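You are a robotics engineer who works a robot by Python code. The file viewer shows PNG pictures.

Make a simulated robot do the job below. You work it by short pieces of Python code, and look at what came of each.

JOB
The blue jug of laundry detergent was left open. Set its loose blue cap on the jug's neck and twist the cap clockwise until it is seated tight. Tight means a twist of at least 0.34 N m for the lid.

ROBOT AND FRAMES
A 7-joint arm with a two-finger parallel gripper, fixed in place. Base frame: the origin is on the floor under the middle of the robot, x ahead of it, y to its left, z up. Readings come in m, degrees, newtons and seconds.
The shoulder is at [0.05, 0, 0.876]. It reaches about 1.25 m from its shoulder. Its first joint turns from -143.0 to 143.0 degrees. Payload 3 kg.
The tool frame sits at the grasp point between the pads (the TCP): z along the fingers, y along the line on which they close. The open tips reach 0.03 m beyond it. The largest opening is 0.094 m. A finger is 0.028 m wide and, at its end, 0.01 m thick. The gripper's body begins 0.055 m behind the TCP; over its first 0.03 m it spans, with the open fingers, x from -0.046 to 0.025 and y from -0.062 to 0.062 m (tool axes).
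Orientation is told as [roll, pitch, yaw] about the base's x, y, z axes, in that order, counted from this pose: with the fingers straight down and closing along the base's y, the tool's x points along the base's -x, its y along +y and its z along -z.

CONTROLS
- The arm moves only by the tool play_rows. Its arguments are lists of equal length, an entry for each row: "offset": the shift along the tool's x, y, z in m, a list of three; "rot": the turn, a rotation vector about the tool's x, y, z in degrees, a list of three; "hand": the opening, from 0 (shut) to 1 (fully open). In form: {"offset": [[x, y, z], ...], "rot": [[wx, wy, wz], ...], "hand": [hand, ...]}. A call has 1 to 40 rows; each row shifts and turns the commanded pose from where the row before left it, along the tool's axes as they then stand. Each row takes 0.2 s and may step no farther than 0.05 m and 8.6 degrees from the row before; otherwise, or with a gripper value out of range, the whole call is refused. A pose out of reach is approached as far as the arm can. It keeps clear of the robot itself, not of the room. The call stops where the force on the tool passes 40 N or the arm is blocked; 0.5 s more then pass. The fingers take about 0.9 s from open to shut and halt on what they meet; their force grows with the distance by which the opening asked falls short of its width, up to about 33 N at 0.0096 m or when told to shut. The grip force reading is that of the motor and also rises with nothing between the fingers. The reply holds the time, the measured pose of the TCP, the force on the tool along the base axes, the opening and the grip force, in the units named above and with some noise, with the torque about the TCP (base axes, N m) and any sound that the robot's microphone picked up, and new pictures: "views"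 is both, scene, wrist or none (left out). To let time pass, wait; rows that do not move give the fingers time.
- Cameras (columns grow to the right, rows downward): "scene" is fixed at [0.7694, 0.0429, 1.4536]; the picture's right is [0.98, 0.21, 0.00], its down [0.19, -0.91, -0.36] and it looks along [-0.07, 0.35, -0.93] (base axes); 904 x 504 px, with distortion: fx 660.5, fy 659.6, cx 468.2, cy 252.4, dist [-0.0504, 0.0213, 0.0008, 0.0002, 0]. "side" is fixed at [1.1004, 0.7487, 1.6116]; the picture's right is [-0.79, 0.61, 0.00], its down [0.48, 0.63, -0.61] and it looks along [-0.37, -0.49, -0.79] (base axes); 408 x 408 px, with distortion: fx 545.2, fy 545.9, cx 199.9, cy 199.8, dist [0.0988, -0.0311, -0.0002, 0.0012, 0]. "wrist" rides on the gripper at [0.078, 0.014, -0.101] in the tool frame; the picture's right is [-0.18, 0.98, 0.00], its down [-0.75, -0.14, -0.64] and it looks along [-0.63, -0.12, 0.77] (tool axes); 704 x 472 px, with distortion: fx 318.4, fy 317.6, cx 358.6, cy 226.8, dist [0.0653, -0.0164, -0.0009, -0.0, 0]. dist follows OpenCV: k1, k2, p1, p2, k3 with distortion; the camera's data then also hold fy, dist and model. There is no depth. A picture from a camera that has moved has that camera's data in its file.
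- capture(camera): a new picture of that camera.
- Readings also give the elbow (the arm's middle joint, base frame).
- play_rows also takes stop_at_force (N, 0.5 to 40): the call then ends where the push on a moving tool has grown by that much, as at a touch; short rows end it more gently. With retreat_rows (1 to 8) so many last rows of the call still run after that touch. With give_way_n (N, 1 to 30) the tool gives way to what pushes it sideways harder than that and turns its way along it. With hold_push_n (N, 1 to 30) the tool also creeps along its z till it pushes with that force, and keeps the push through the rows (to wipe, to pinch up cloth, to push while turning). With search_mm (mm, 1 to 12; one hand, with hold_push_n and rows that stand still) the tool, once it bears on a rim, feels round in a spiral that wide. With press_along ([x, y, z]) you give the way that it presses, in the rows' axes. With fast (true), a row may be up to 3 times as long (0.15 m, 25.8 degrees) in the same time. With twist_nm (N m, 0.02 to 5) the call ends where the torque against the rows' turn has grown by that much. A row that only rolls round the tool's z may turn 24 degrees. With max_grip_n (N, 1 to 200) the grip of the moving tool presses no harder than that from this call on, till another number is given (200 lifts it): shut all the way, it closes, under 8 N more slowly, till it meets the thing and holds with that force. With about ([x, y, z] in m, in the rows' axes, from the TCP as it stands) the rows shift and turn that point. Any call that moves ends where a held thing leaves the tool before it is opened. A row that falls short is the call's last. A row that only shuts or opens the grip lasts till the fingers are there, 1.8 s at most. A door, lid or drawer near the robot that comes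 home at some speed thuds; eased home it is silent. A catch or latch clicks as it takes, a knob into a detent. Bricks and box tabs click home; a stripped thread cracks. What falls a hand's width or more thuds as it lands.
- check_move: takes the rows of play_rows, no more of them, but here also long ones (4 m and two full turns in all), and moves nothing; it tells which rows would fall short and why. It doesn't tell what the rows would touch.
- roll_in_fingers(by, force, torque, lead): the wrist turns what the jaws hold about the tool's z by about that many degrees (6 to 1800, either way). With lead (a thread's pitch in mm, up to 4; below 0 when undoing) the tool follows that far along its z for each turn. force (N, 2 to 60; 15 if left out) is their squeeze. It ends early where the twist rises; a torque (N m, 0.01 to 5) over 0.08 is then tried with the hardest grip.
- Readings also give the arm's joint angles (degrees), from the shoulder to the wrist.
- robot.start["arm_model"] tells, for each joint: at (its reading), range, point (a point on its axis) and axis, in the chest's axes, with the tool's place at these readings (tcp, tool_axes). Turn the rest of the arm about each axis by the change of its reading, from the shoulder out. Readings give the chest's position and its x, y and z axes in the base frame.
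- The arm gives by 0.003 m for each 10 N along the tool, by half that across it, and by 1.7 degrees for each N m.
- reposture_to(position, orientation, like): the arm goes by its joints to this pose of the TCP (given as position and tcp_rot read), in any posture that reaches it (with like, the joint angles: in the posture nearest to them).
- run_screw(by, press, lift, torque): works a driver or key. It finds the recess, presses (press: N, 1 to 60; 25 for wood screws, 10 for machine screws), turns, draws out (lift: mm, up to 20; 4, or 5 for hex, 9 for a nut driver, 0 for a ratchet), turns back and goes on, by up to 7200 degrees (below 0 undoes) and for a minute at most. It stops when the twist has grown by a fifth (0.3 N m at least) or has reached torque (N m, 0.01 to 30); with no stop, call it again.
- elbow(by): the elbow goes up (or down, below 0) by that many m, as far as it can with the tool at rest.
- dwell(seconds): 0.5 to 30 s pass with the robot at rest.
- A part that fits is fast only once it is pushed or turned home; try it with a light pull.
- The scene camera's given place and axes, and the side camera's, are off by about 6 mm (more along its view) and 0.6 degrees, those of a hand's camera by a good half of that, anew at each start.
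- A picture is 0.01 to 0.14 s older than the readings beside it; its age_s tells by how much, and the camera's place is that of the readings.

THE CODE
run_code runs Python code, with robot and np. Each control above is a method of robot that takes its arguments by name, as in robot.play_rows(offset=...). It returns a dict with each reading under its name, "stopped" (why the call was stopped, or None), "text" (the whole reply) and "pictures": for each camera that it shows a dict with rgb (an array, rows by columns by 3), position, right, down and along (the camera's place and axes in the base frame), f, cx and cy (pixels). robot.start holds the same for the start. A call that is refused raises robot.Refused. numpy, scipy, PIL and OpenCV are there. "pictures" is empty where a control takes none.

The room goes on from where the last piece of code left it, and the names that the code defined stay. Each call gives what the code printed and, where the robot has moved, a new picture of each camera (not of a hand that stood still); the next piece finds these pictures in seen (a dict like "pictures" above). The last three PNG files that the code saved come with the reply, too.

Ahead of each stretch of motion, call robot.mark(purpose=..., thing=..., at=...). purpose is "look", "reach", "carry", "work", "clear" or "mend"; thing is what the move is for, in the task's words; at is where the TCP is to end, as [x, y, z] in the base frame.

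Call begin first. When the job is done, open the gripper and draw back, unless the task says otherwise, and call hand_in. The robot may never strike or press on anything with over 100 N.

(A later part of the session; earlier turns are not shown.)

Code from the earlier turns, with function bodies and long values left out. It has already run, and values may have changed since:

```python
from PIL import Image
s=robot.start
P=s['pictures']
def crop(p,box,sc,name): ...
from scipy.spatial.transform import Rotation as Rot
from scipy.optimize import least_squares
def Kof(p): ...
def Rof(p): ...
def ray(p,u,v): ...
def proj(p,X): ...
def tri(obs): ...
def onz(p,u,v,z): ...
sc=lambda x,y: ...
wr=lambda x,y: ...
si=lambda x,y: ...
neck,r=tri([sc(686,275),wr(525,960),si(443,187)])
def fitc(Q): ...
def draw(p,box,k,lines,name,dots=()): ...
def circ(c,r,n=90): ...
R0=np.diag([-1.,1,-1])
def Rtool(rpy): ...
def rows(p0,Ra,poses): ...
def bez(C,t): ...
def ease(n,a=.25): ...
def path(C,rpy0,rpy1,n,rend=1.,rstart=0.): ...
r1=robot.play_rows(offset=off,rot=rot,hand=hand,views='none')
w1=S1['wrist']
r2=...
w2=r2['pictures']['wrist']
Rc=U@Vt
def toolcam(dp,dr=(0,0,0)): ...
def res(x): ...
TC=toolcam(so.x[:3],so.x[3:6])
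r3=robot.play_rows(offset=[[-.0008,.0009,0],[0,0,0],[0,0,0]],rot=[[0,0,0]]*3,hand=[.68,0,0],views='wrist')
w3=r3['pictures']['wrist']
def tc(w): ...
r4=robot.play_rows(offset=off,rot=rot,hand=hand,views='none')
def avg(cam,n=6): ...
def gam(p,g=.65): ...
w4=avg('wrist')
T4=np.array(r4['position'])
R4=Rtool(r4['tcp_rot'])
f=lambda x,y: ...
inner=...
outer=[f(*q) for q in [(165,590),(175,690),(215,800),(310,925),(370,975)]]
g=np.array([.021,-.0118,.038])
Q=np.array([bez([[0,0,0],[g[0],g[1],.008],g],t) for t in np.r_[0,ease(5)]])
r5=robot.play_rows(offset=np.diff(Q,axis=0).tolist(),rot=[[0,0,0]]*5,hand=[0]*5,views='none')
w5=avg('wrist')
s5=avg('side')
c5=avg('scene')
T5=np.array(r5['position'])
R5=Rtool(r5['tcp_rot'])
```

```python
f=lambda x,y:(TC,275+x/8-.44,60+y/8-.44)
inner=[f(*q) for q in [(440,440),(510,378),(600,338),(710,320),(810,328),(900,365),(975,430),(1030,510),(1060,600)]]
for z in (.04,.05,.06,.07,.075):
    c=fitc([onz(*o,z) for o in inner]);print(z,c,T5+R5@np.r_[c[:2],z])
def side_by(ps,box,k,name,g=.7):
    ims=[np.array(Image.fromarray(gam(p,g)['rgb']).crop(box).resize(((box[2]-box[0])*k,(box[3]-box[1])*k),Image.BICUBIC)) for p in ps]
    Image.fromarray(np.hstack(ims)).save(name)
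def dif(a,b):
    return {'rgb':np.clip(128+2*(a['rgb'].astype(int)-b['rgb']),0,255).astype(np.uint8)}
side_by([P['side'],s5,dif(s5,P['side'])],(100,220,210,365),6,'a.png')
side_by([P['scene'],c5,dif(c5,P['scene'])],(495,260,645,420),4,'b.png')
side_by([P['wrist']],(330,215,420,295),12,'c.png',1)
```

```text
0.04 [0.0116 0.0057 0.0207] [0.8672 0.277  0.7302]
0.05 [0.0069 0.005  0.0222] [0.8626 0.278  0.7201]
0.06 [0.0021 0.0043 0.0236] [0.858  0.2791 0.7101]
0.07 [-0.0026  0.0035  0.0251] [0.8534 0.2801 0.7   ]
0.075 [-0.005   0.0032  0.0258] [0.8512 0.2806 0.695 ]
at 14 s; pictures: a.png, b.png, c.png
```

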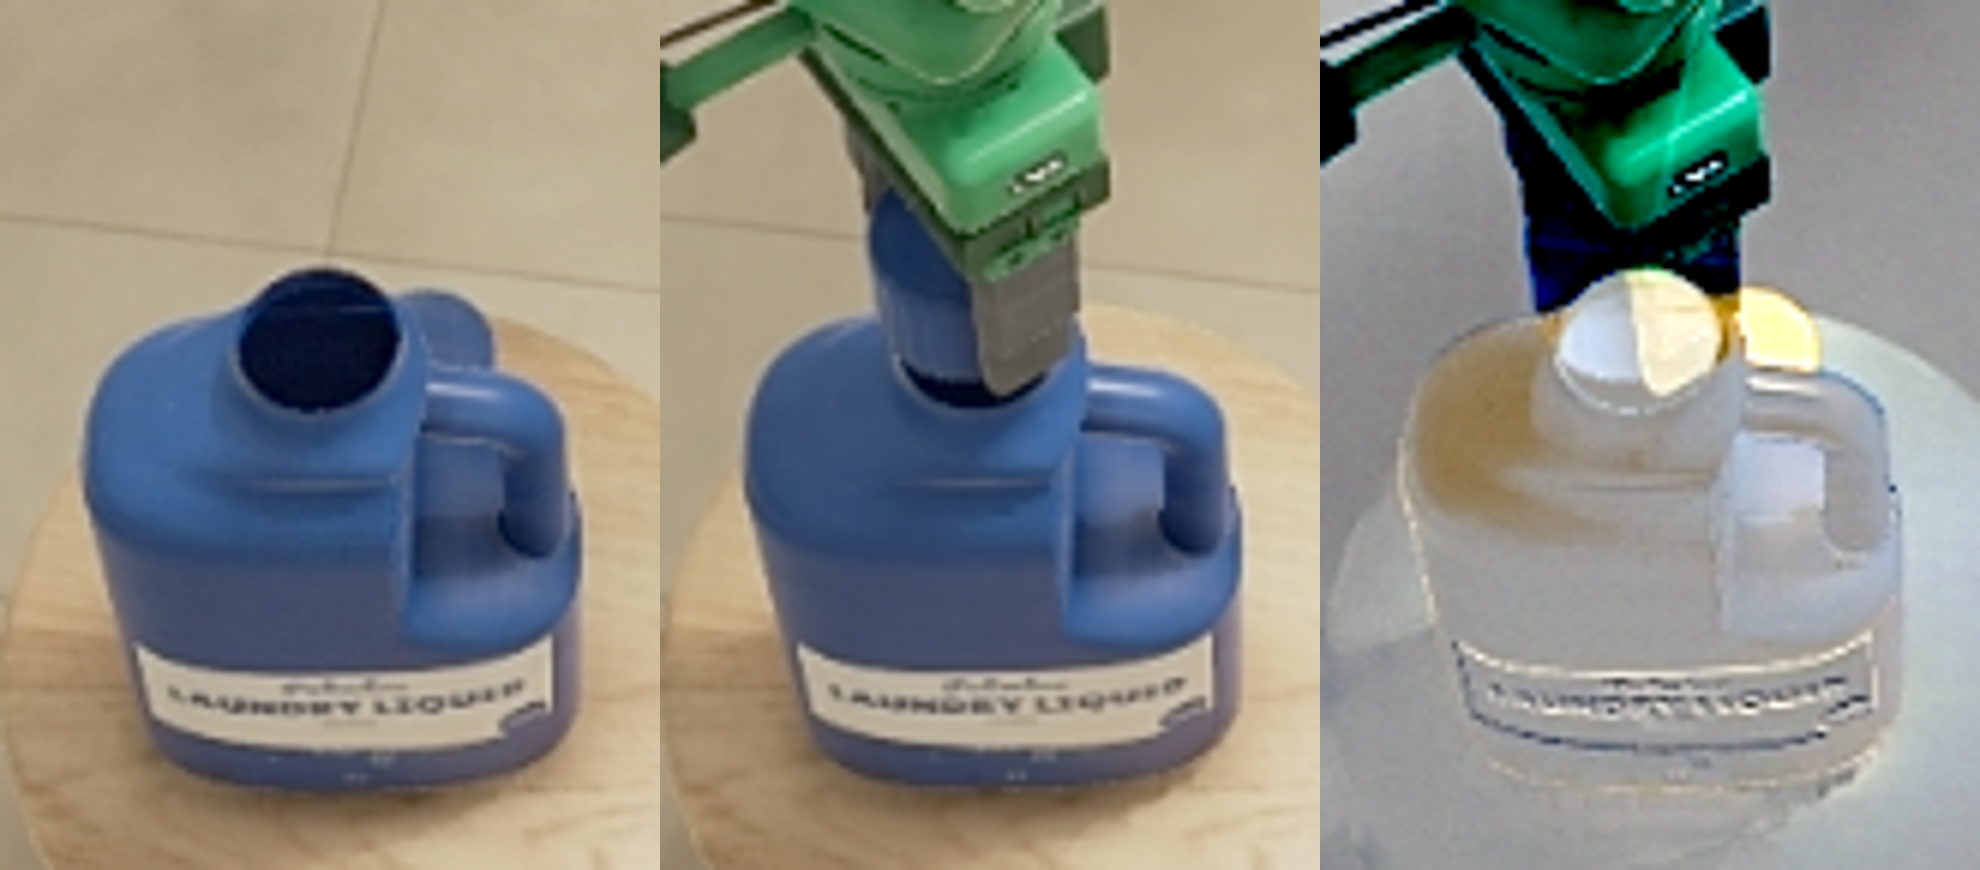

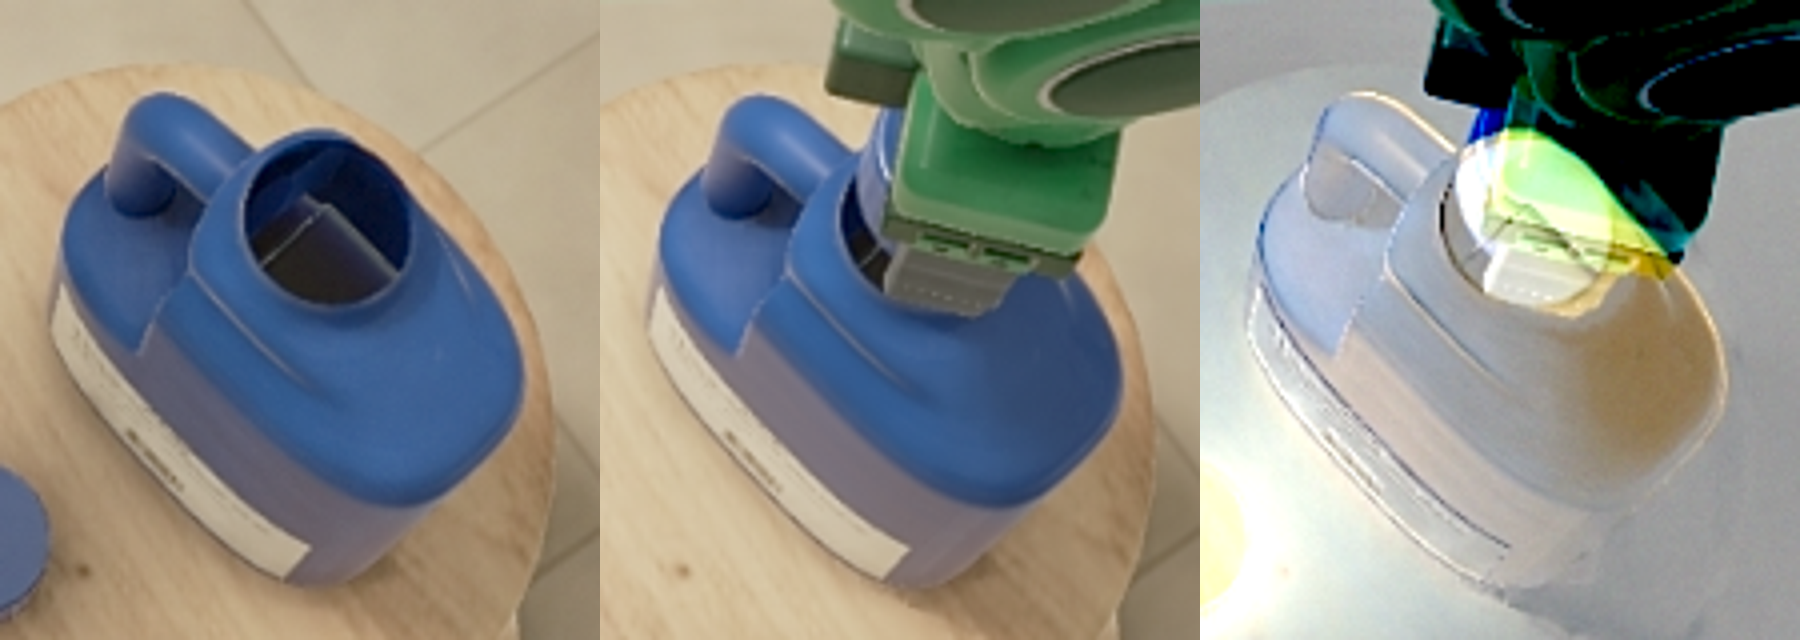

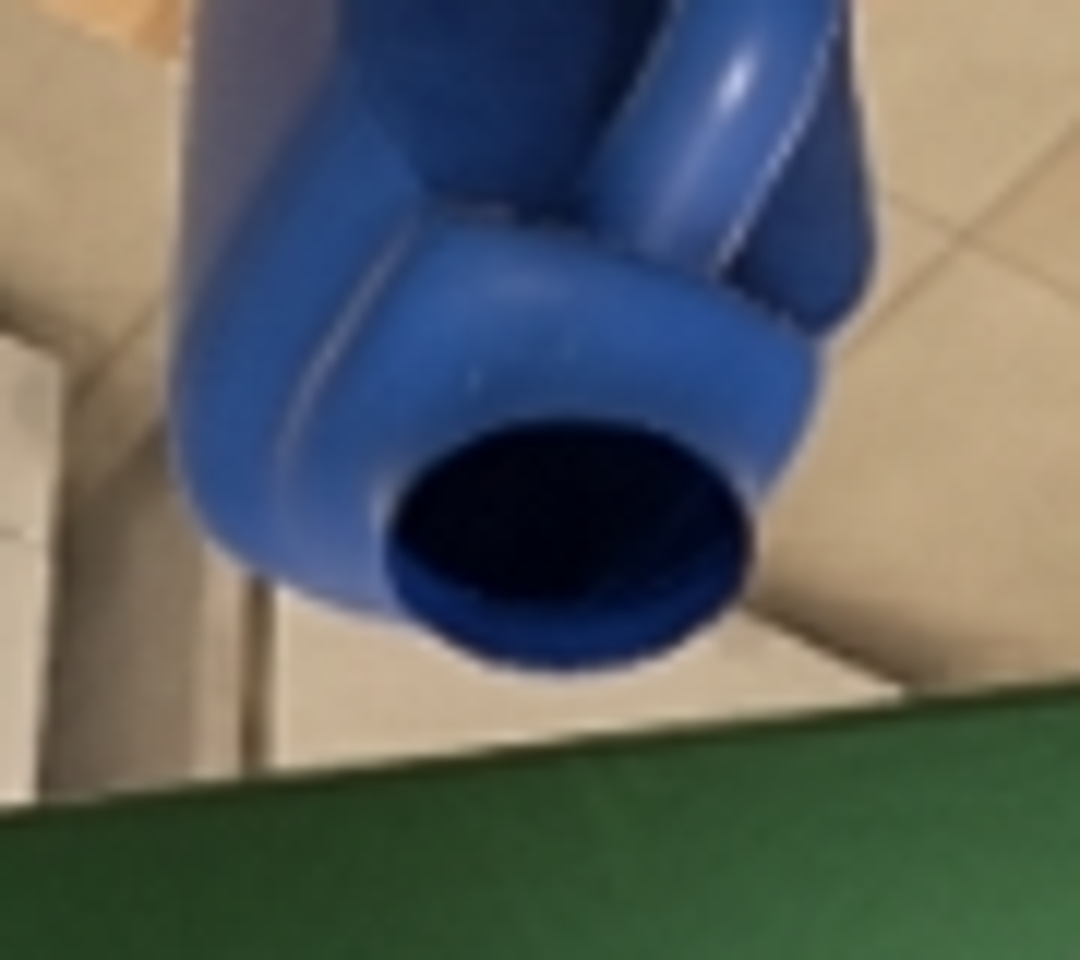

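```python
def campose(w):
    R=Rof(w).T@Rc;U,_,Vt=np.linalg.svd(R);R=U@Vt
    return w['position']-R@np.array([.0777,.0143,-.101]),R
def rpy(R): return Rot.from_matrix(R@R0).as_euler('xyz',degrees=True)
for w,r in ((P['wrist'],s),(w1,r1),(w2,r2),(w3,r3),(w4,r4),(w5,r5)):
    p,R=campose(w);print(p,rpy(R),r['position'],r['tcp_rot'])
def worldcam(w):
    p,R=campose(w);c=dict(w);c['position']=p+R@TC['position']
    for k in('right','down','along'):c[k]=R@TC[k]
    return c
in4=[(265+x/9-.444,25+y/9-.444) for x,y in [(192,480),(215,400),(270,318),(345,250),(440,205),(550,188),(670,205),(780,255),(880,345),(945,445),(978,560),(980,660)]]
in5=[o[1:] for o in inner]
def fitr(Q,r):
    Q=np.array(Q)[:,:2];return least_squares(lambda x:(np.linalg.norm(Q-x,axis=1)-r)*1e3,fitc(Q)[:2]).x
for z in (.694,.697,.70):
    a=fitc([onz(worldcam(w4),*q,z) for q in in4]);Q=[onz(worldcam(w5),*q,z) for q in in5]
    print(z,a,fitc(Q),fitr(Q,a[2]))
side_by([w3,w4,w5],(270,95,440,275),4,'a.png')
# cap rim in the tool frame now
rim=[f(*q) for q in [(215,675),(265,590),(350,508),(440,450),(550,416),(650,408),(760,420),(870,460),(960,520),(1050,630)]]
for z in(.038,.04,.042):print(z,fitc([onz(*o,z) for o in rim]))
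```

```text
[0.5442 0.3091 0.9719] [-0.0449 -0.0027  0.1513] [0.5441, 0.3091, 0.9711] [0.1, 0.0, 0.0]
[0.7685 0.2022 0.5502] [ 0.228  0.077 50.305] [0.7678, 0.2019, 0.5518] [0.2, 0.1, 50.3]
[0.767  0.2002 0.4859] [ 0.0174 -0.1744 50.2435] [0.7681, 0.1991, 0.4864] [-0.1, -0.2, 50.4]
[0.7667 0.2017 0.4859] [-0.0456 -0.1369 50.3166] [0.7672, 0.2024, 0.4854] [-0.1, -0.1, 50.4]
[0.831  0.27   0.7839] [  0.1547   0.141  177.5353] [0.8302, 0.2703, 0.786] [0.3, 0.0, 177.6]
[0.855  0.2833 0.7681] [ -0.709    0.8528 177.8245] [0.8553, 0.2826, 0.7701] [-0.8, 0.7, 177.7]
0.694 [0.8523 0.281  0.0256] [0.8514 0.2811 0.0257] [0.8514 0.2811]
0.697 [0.8532 0.2805 0.0252] [0.8528 0.2808 0.0252] [0.8528 0.2808]
0.7 [0.8541 0.2801 0.0248] [0.8541 0.2805 0.0248] [0.8541 0.2805]
0.038 [ 0.0013 -0.0001  0.0278]
0.04 [ 0.0002 -0.0003  0.0282]
0.042 [-0.0009 -0.0005  0.0286]
at 14 s; pictures: none, as the robot has not moved
```

```python
p5,Q5=campose(w5)
g=np.array([.8526,.2808,.7712])
robot.mark(purpose='mend',thing='blue cap',at=g.tolist())
ps=[(np.r_[(p5[:2]*.7+g[:2]*.3),.7708],Rtool([-.5,.6,177.8])),(g,Rtool([0,0,177.8])),(g,Rtool([0,0,177.8])),(g,Rtool([0,0,177.8]))]
off,rot=rows(p5,Q5,ps);off[2]=off[3]=rot[2]=rot[3]=[0,0,0]
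r6=robot.play_rows(offset=off,rot=rot,hand=[0]*4,stop_at_force=6,views='none');print(r6['text'])
w6=avg('wrist');p6,Q6=campose(w6);print(p6,rpy(Q6))
draw(gam(tc(w6)),(275,60,435,190),8,[(circ([0,0,p6[2]-.697],.0252),(255,0,0)),(circ([0,0,.04],.0285),(255,255,0))],'a.png')
```

```text
time_s: 14.9
position: [0.8506, 0.2803, 0.772]
tcp_rot: [0.1, -0.1, 177.8]
force: [-0.1, 0.3, -0.4]
mean force: [-0.52, -0.5, -0.04]
wrist_torque: [0.03, -0.01, -0.01]
width: 0.0573
grasp_force: 33.0
joint angles: [-20.1, 27.8, 0.6, 3.6, -0.2, 27.5, -158.8]
elbow: [0.6106, 0.1952, 1.1071]
joints allow a turn about the tool's z of: [330.0, -20.0]
chest position: [-0.0004, 0.0005, 0.9604]
chest axes: [[1.0, 0.0004, -0.0001], [-0.0004, 1.0, -0.0001], [0.0001, 0.0001, 1.0]]
stops so far: 1, the hardest at 42 N
[0.8515 0.2789 0.7708] [  0.0233  -0.0074 177.8743]
at 15 s; pictures: scene, wrist, side, a.png
```

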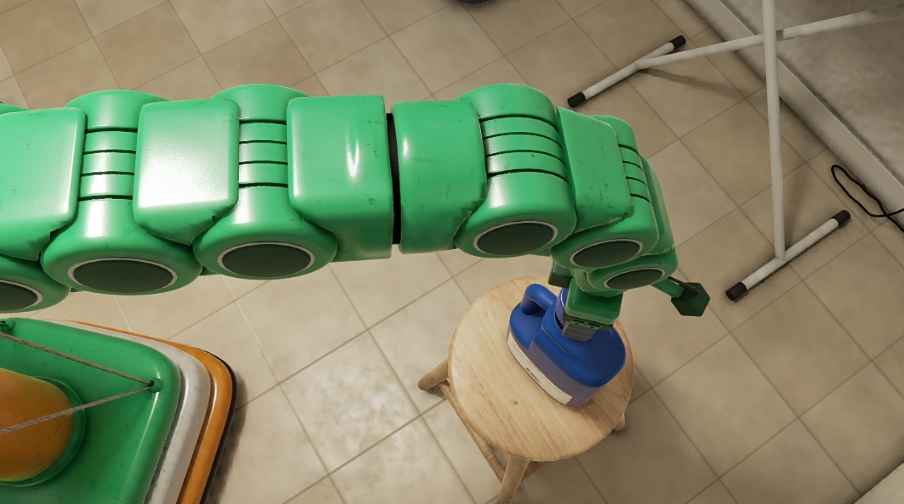

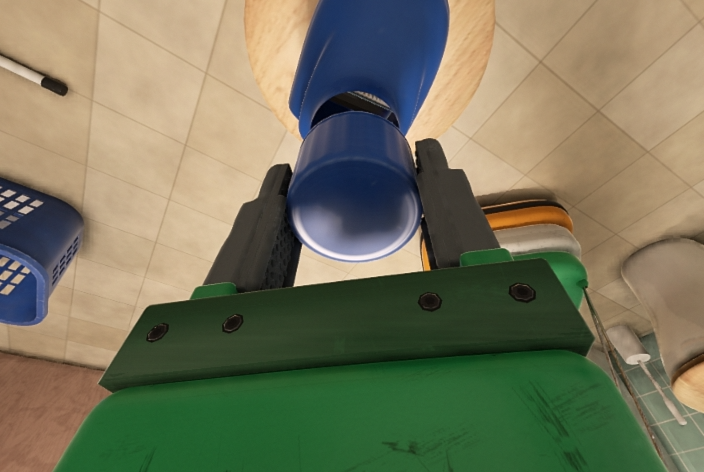

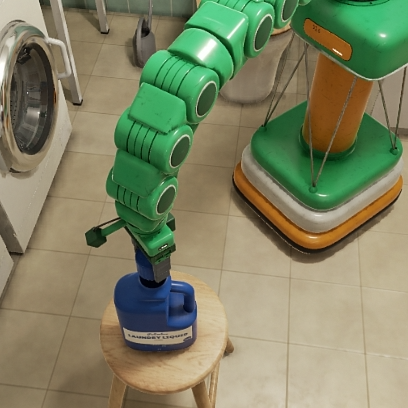

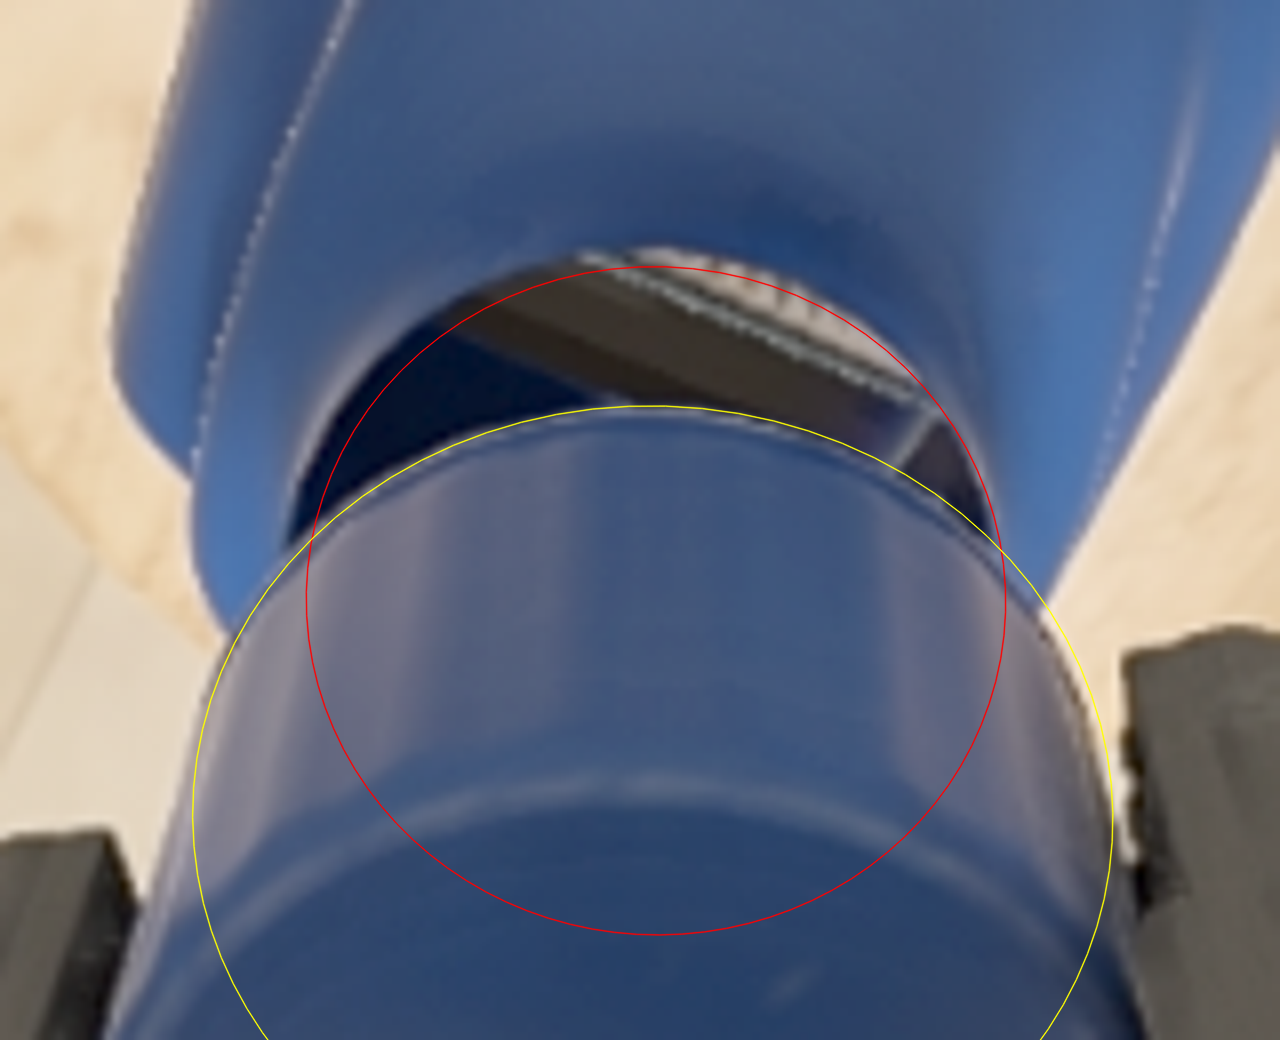

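```python
robot.mark(purpose='carry',thing='blue cap',at=[.8528,.280,.738])
off=[[.0012,-.0008,0],[0,0,.0015],[0,0,.002],[0,0,.002]]+[[0,0,.003]]*10
r7=robot.play_rows(offset=off,rot=[[0,0,0]]*len(off),hand=[0]*len(off),stop_at_force=5,views='none');print(r7['text'])
w7=avg('wrist');p7,Q7=campose(w7);print(p7,rpy(Q7))
draw(gam(tc(w7)),(275,60,435,190),8,[(circ([0,0,p7[2]-.697],.0252),(255,0,0)),(circ([0,0,.04],.0285),(255,255,0))],'a.png')
s7=avg('side');side_by([s5,s7],(100,220,210,365),6,'b.png')
```

```text
time_s: 18.2
position: [0.853, 0.2804, 0.737]
tcp_rot: [0.2, -0.1, 177.8]
force: [-3.3, 1.2, 0.1]
wrist_torque: [-0.14, 0.07, 0.01]
width: 0.0573
grasp_force: 32.5
joint angles: [-19.6, 29.0, 0.2, 3.0, -0.1, 27.1, -158.6]
elbow: [0.6158, 0.199, 1.0781]
joints allow a turn about the tool's z of: [330.0, -20.0]
chest position: [-0.0004, 0.0005, 0.9604]
chest axes: [[1.0, 0.0004, -0.0001], [-0.0004, 1.0, -0.0001], [0.0001, 0.0001, 1.0]]
stops so far: 1, the hardest at 42 N
[0.853  0.2797 0.7343] [  0.2391  -0.1095 177.7043]
at 18 s; pictures: scene, wrist, side, a.png, b.png
```

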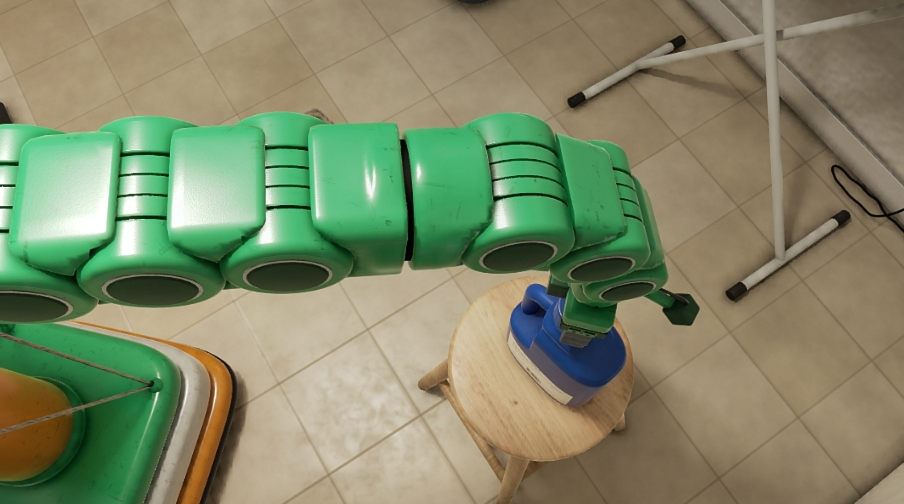

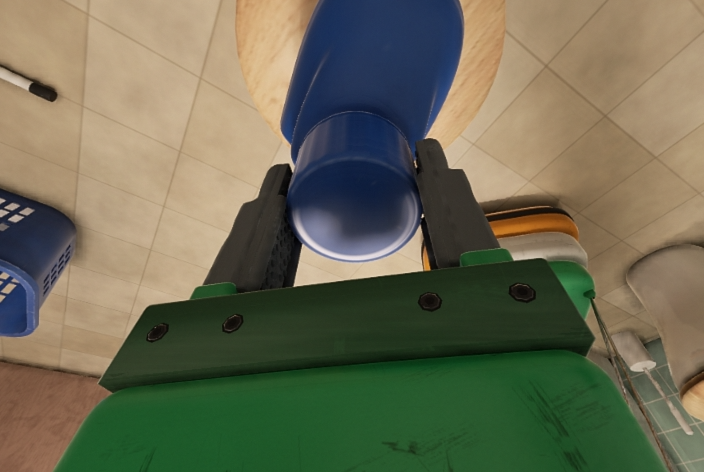

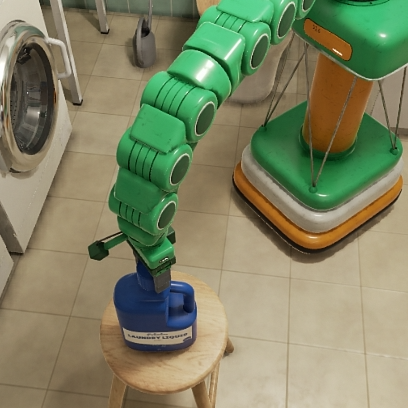

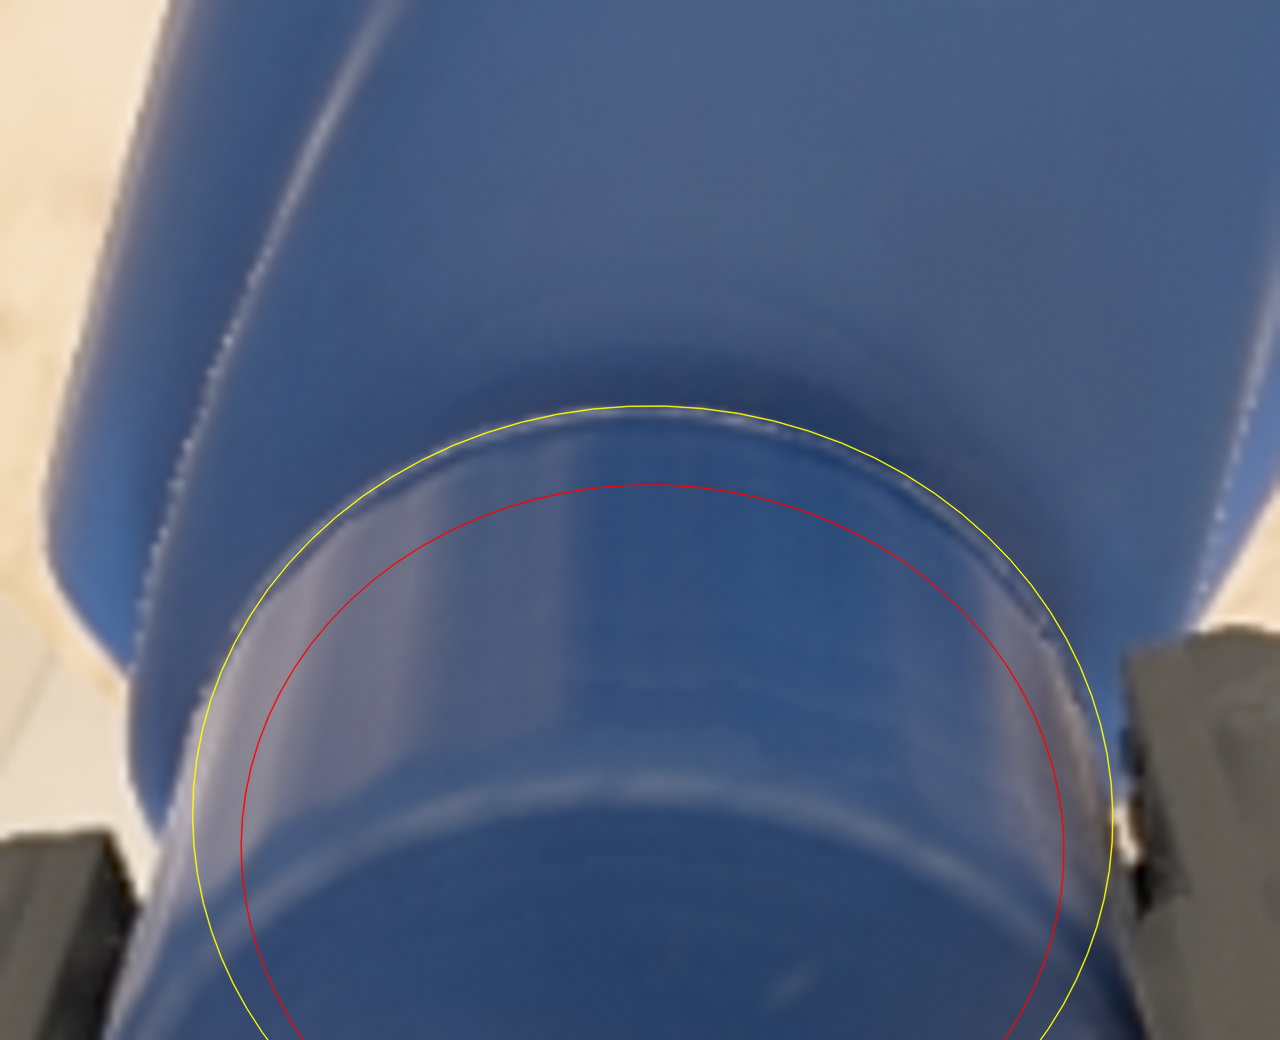

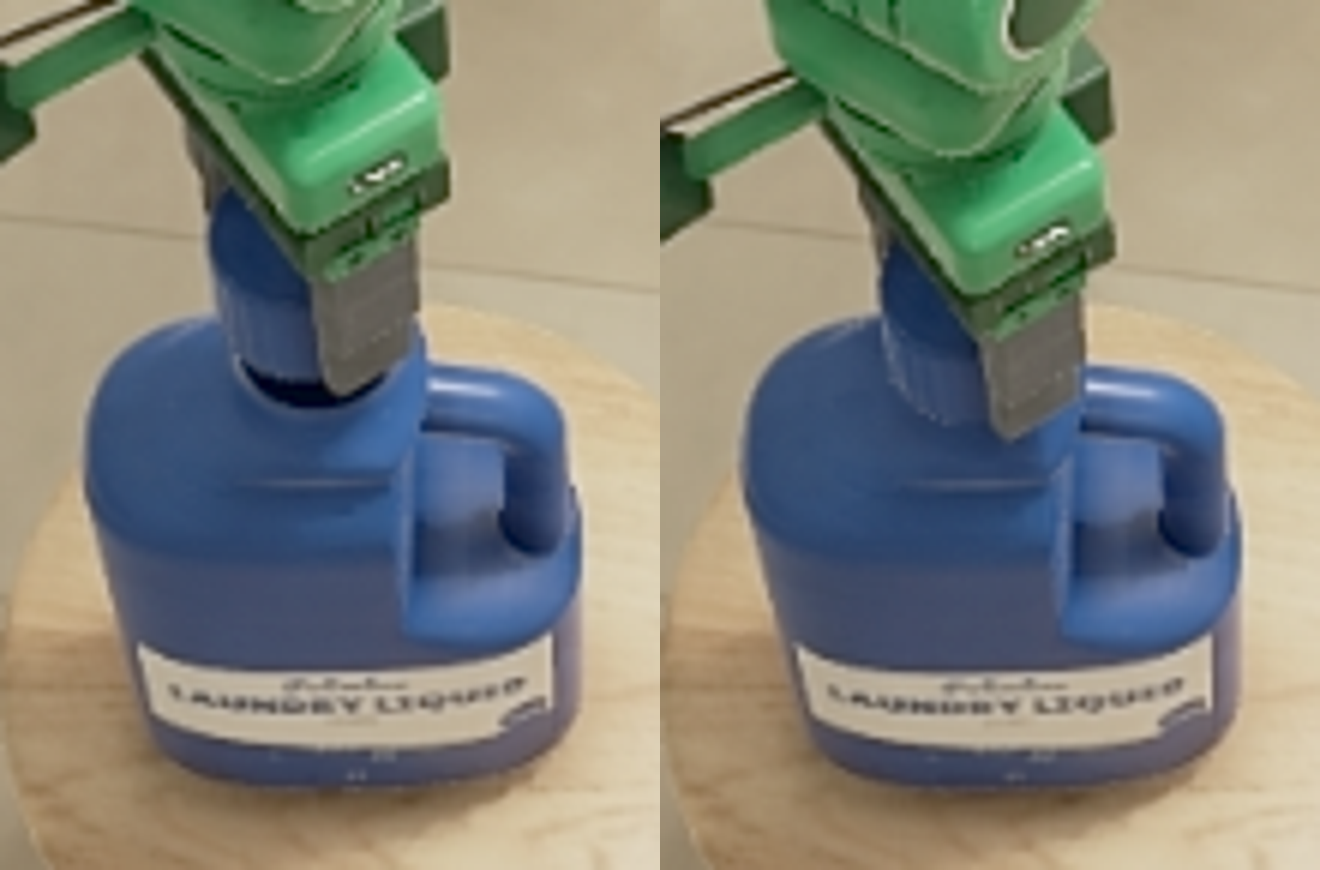

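```python
robot.mark(purpose='work',thing='blue cap',at=[.8528,.280,.733])
n=5
r8=robot.play_rows(offset=[[-.0003,0,0]]+[[0,0,0]]*(n-1),rot=[[0,0,0]]*n,hand=[0]*n,hold_push_n=8,views='none');print(r8['text'])
w8=avg('wrist',3);p8,Q8=campose(w8);print(p8,rpy(Q8))
```

```text
time_s: 19.3
position: [0.8527, 0.2805, 0.7369]
tcp_rot: [0.2, 0.0, 177.8]
force: [-4.7, -0.4, 8.4]
mean force: [-4.51, 0.06, 8.54]
wrist_torque: [-0.12, 0.08, -0.03]
width: 0.0573
grasp_force: 32.8
joint angles: [-19.5, 28.9, 0.2, 3.1, -0.2, 26.9, -158.5]
elbow: [0.6157, 0.2014, 1.0785]
joints allow a turn about the tool's z of: [330.0, -20.0]
chest position: [-0.0005, 0.0004, 0.9604]
chest axes: [[1.0, 0.0004, 0.0], [-0.0004, 1.0, 0.0], [0.0, 0.0, 1.0]]
stops so far: 1, the hardest at 42 N
[0.8527 0.2798 0.7341] [  0.2711  -0.0012 177.6955]
at 19 s; pictures: scene, wrist, side
```

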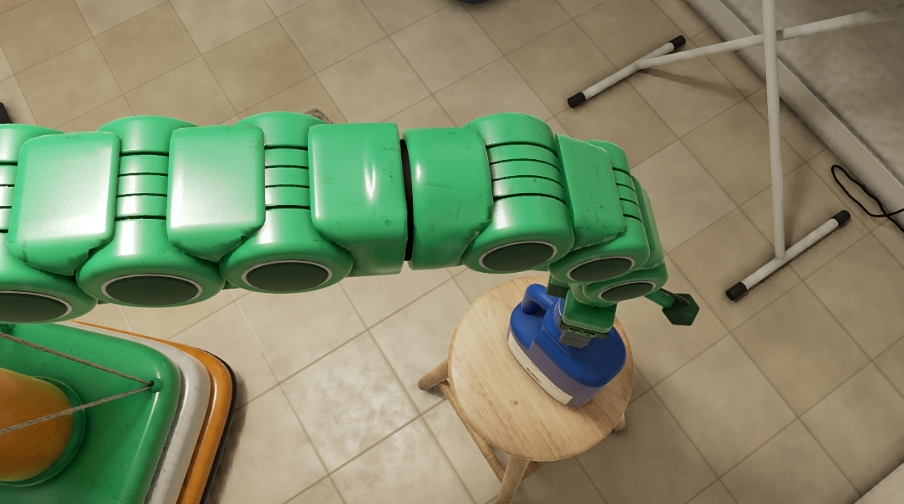

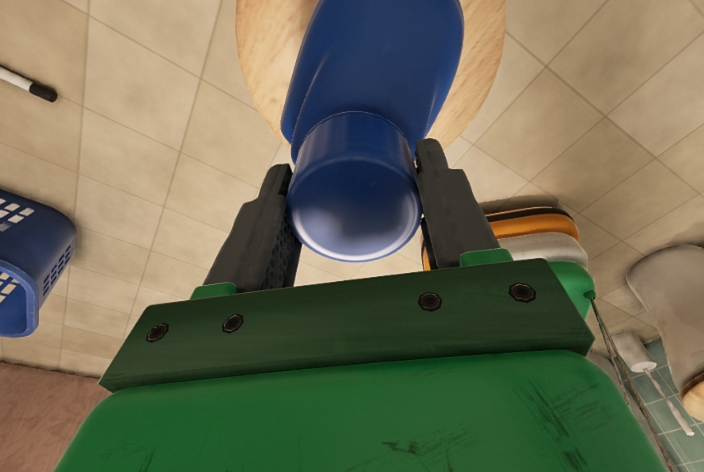

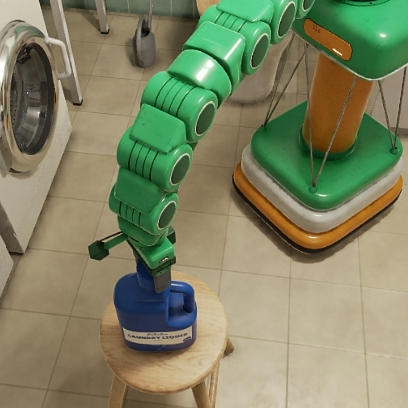

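```python
robot.mark(purpose='work',thing='blue cap',at=[.8525,.280,.732])
a=[4,8]+[12]*14+[10,6]
off=[[-.0006,0,0]]+[[0,0,0]]*(len(a)-1)
r9=robot.play_rows(offset=off,rot=[[0,0,x] for x in a],hand=[0]*len(a),hold_push_n=10,twist_nm=.2,views='none');print(r9['text'])
w9=avg('wrist',3);p9,Q9=campose(w9);print(p9,rpy(Q9))
s9=avg('side');side_by([s7,s9,dif(s9,s7)],(100,220,210,365),5,'b.png')
side_by([w8,w9],(270,95,440,275),5,'a.png')
```

```text
time_s: 23.3
position: [0.8532, 0.2804, 0.7337]
tcp_rot: [0.3, 0.0, -18.0]
force: [2.4, 0.3, 9.0]
wrist_torque: [0.04, 0.12, 0.08]
width: 0.0572
grasp_force: 32.8
joint angles: [-42.3, 32.9, 16.1, -3.1, 5.0, 31.5, 28.9]
elbow: [0.5929, 0.2258, 1.0189]
joints allow a turn about the tool's z of: [140.0, -210.0]
chest position: [-0.0005, 0.0004, 0.9604]
chest axes: [[1.0, 0.0004, 0.0], [-0.0004, 1.0, 0.0], [0.0, 0.0, 1.0]]
stops so far: 1, the hardest at 42 N
[0.8541 0.2807 0.7334] [  0.4541  -0.0177 -18.1067]
at 23 s; pictures: scene, wrist, side, b.png, a.png
```

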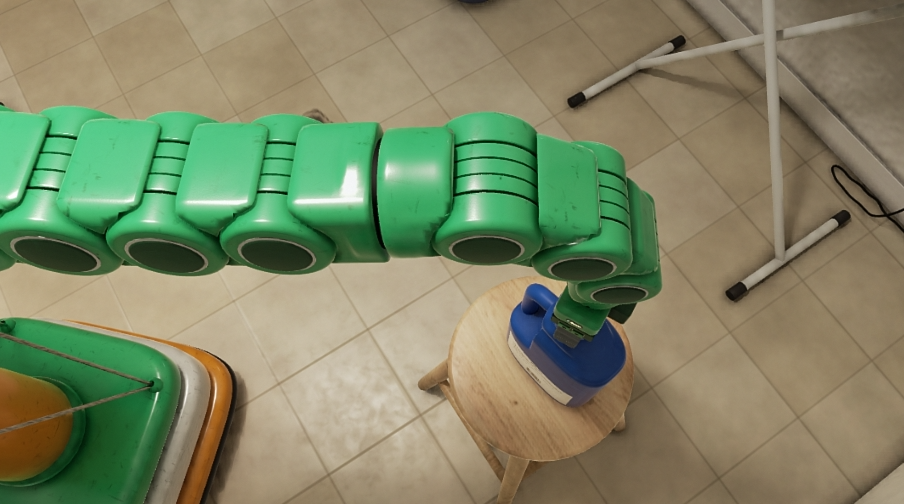

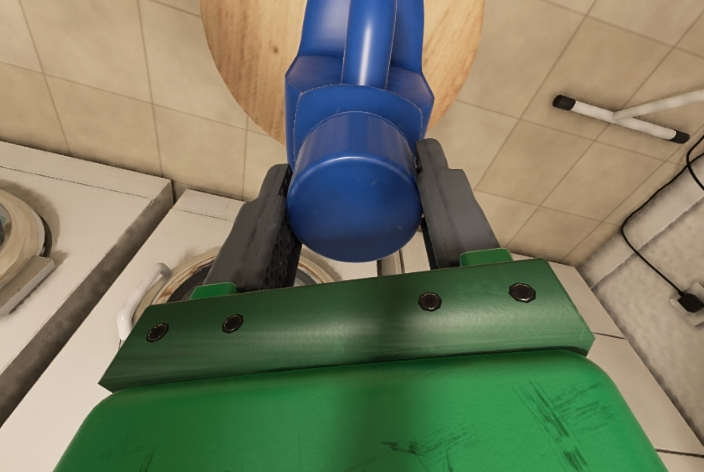

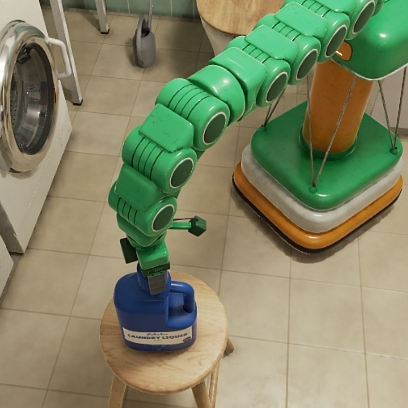

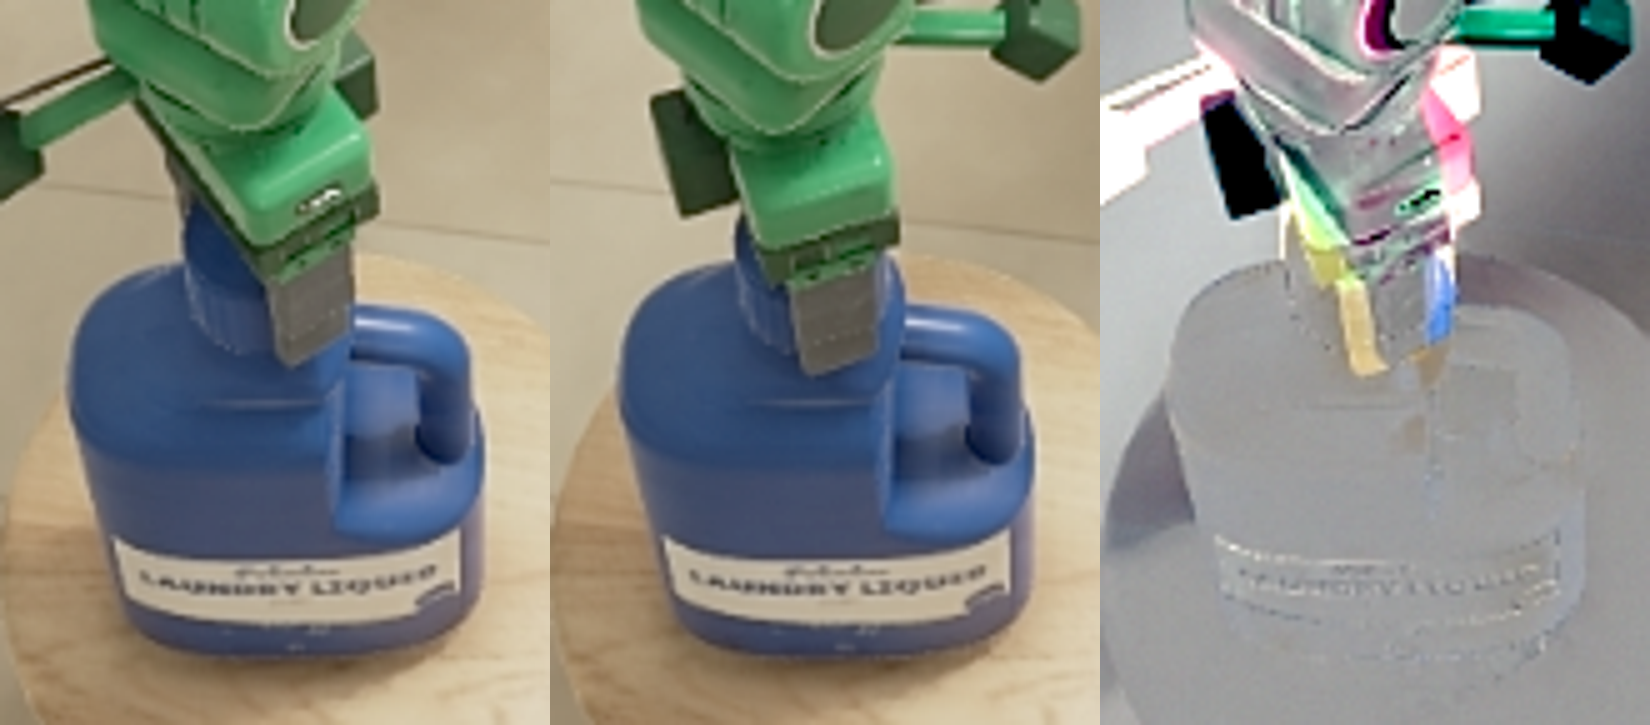

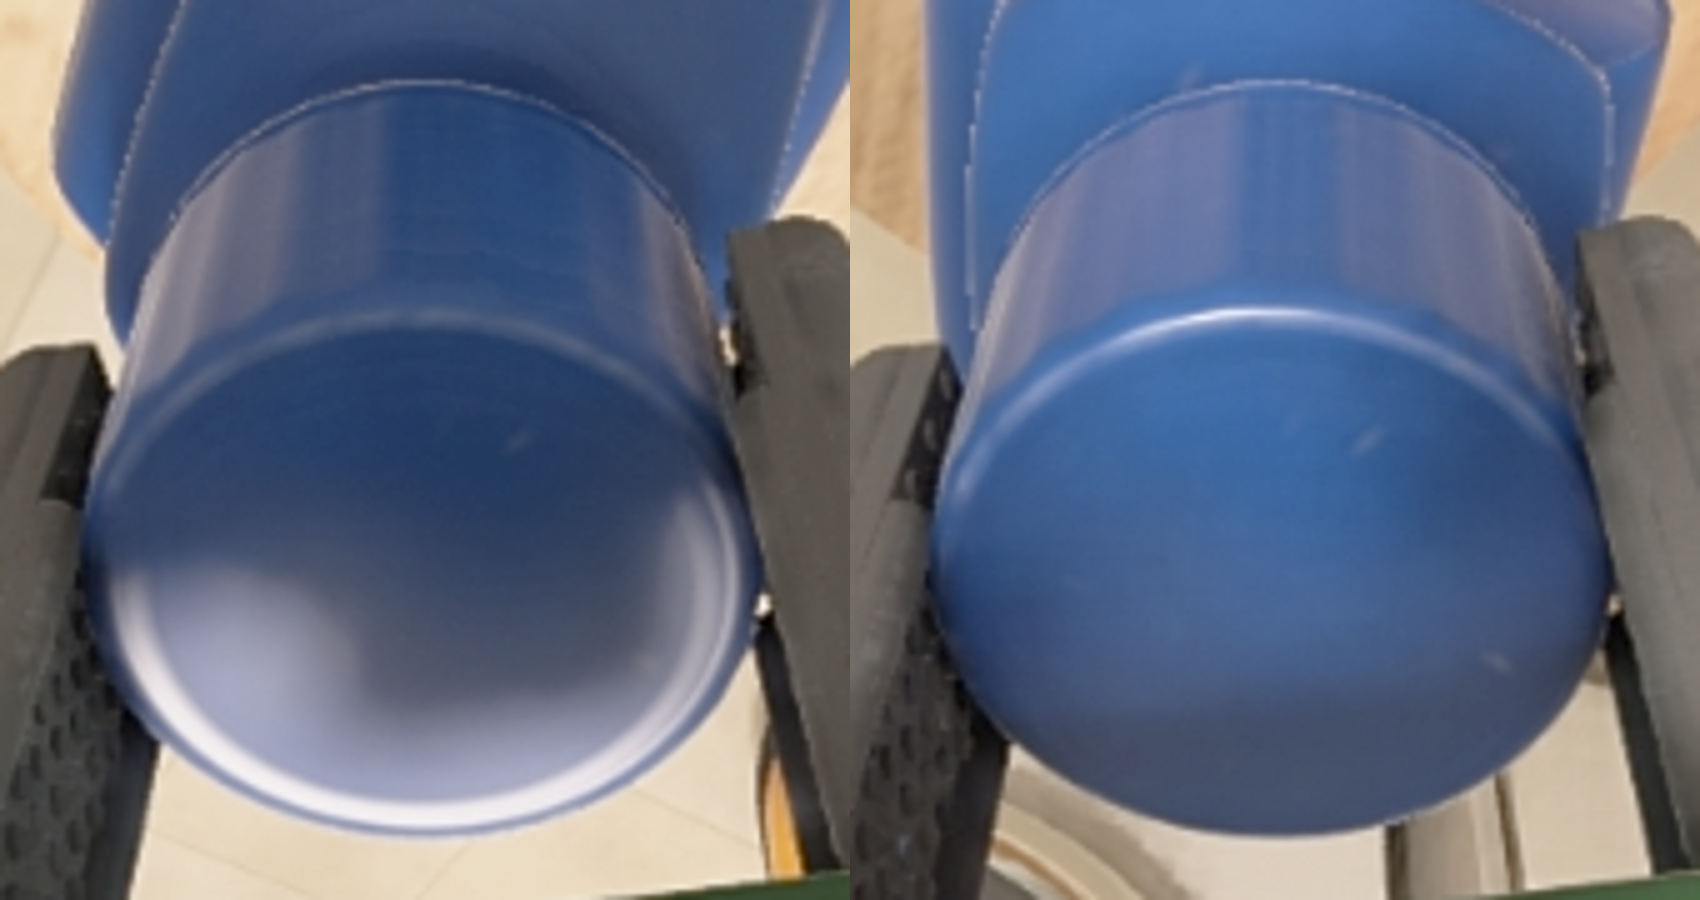

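```python
robot.mark(purpose='work',thing='blue cap',at=[.853,.280,.732])
a=[4]+[6]*20+[4]
off=[[0,0,0]]*len(a)
r10=robot.play_rows(offset=off,rot=[[0,0,x] for x in a],hand=[0]*len(a),hold_push_n=15,twist_nm=.22,views='none');print(r10['text'])
w10=avg('wrist',3);p10,Q10=campose(w10);print(p10,rpy(Q10))
s10=avg('side');side_by([s9,s10,dif(s10,s9)],(100,220,210,365),5,'b.png')
side_by([w9,w10],(270,95,440,275),5,'a.png')
```

```text
time_s: 26.2
position: [0.8544, 0.2804, 0.7331]
tcp_rot: [0.2, 0.0, -78.3]
force: [2.3, 0.1, -1.4]
wrist_torque: [-0.03, 0.04, -0.05]
width: 0.0572
grasp_force: 32.7
joint angles: [-41.7, 33.1, 15.6, -3.4, 4.9, 31.8, 89.6]
elbow: [0.5956, 0.2273, 1.0175]
joints allow a turn about the tool's z of: [80.0, -270.0]
chest position: [-0.0004, 0.0005, 0.9604]
chest axes: [[1.0, 0.0004, -0.0001], [-0.0004, 1.0, -0.0001], [0.0001, 0.0001, 1.0]]
stops so far: 1, the hardest at 42 N
stopped in row 12: the torque grew by the amount asked; the commanded pose is now the measured one
[0.855  0.2804 0.732 ] [  0.1991   0.0492 -78.3378]
at 26 s; pictures: scene, wrist, side, b.png, a.png
```

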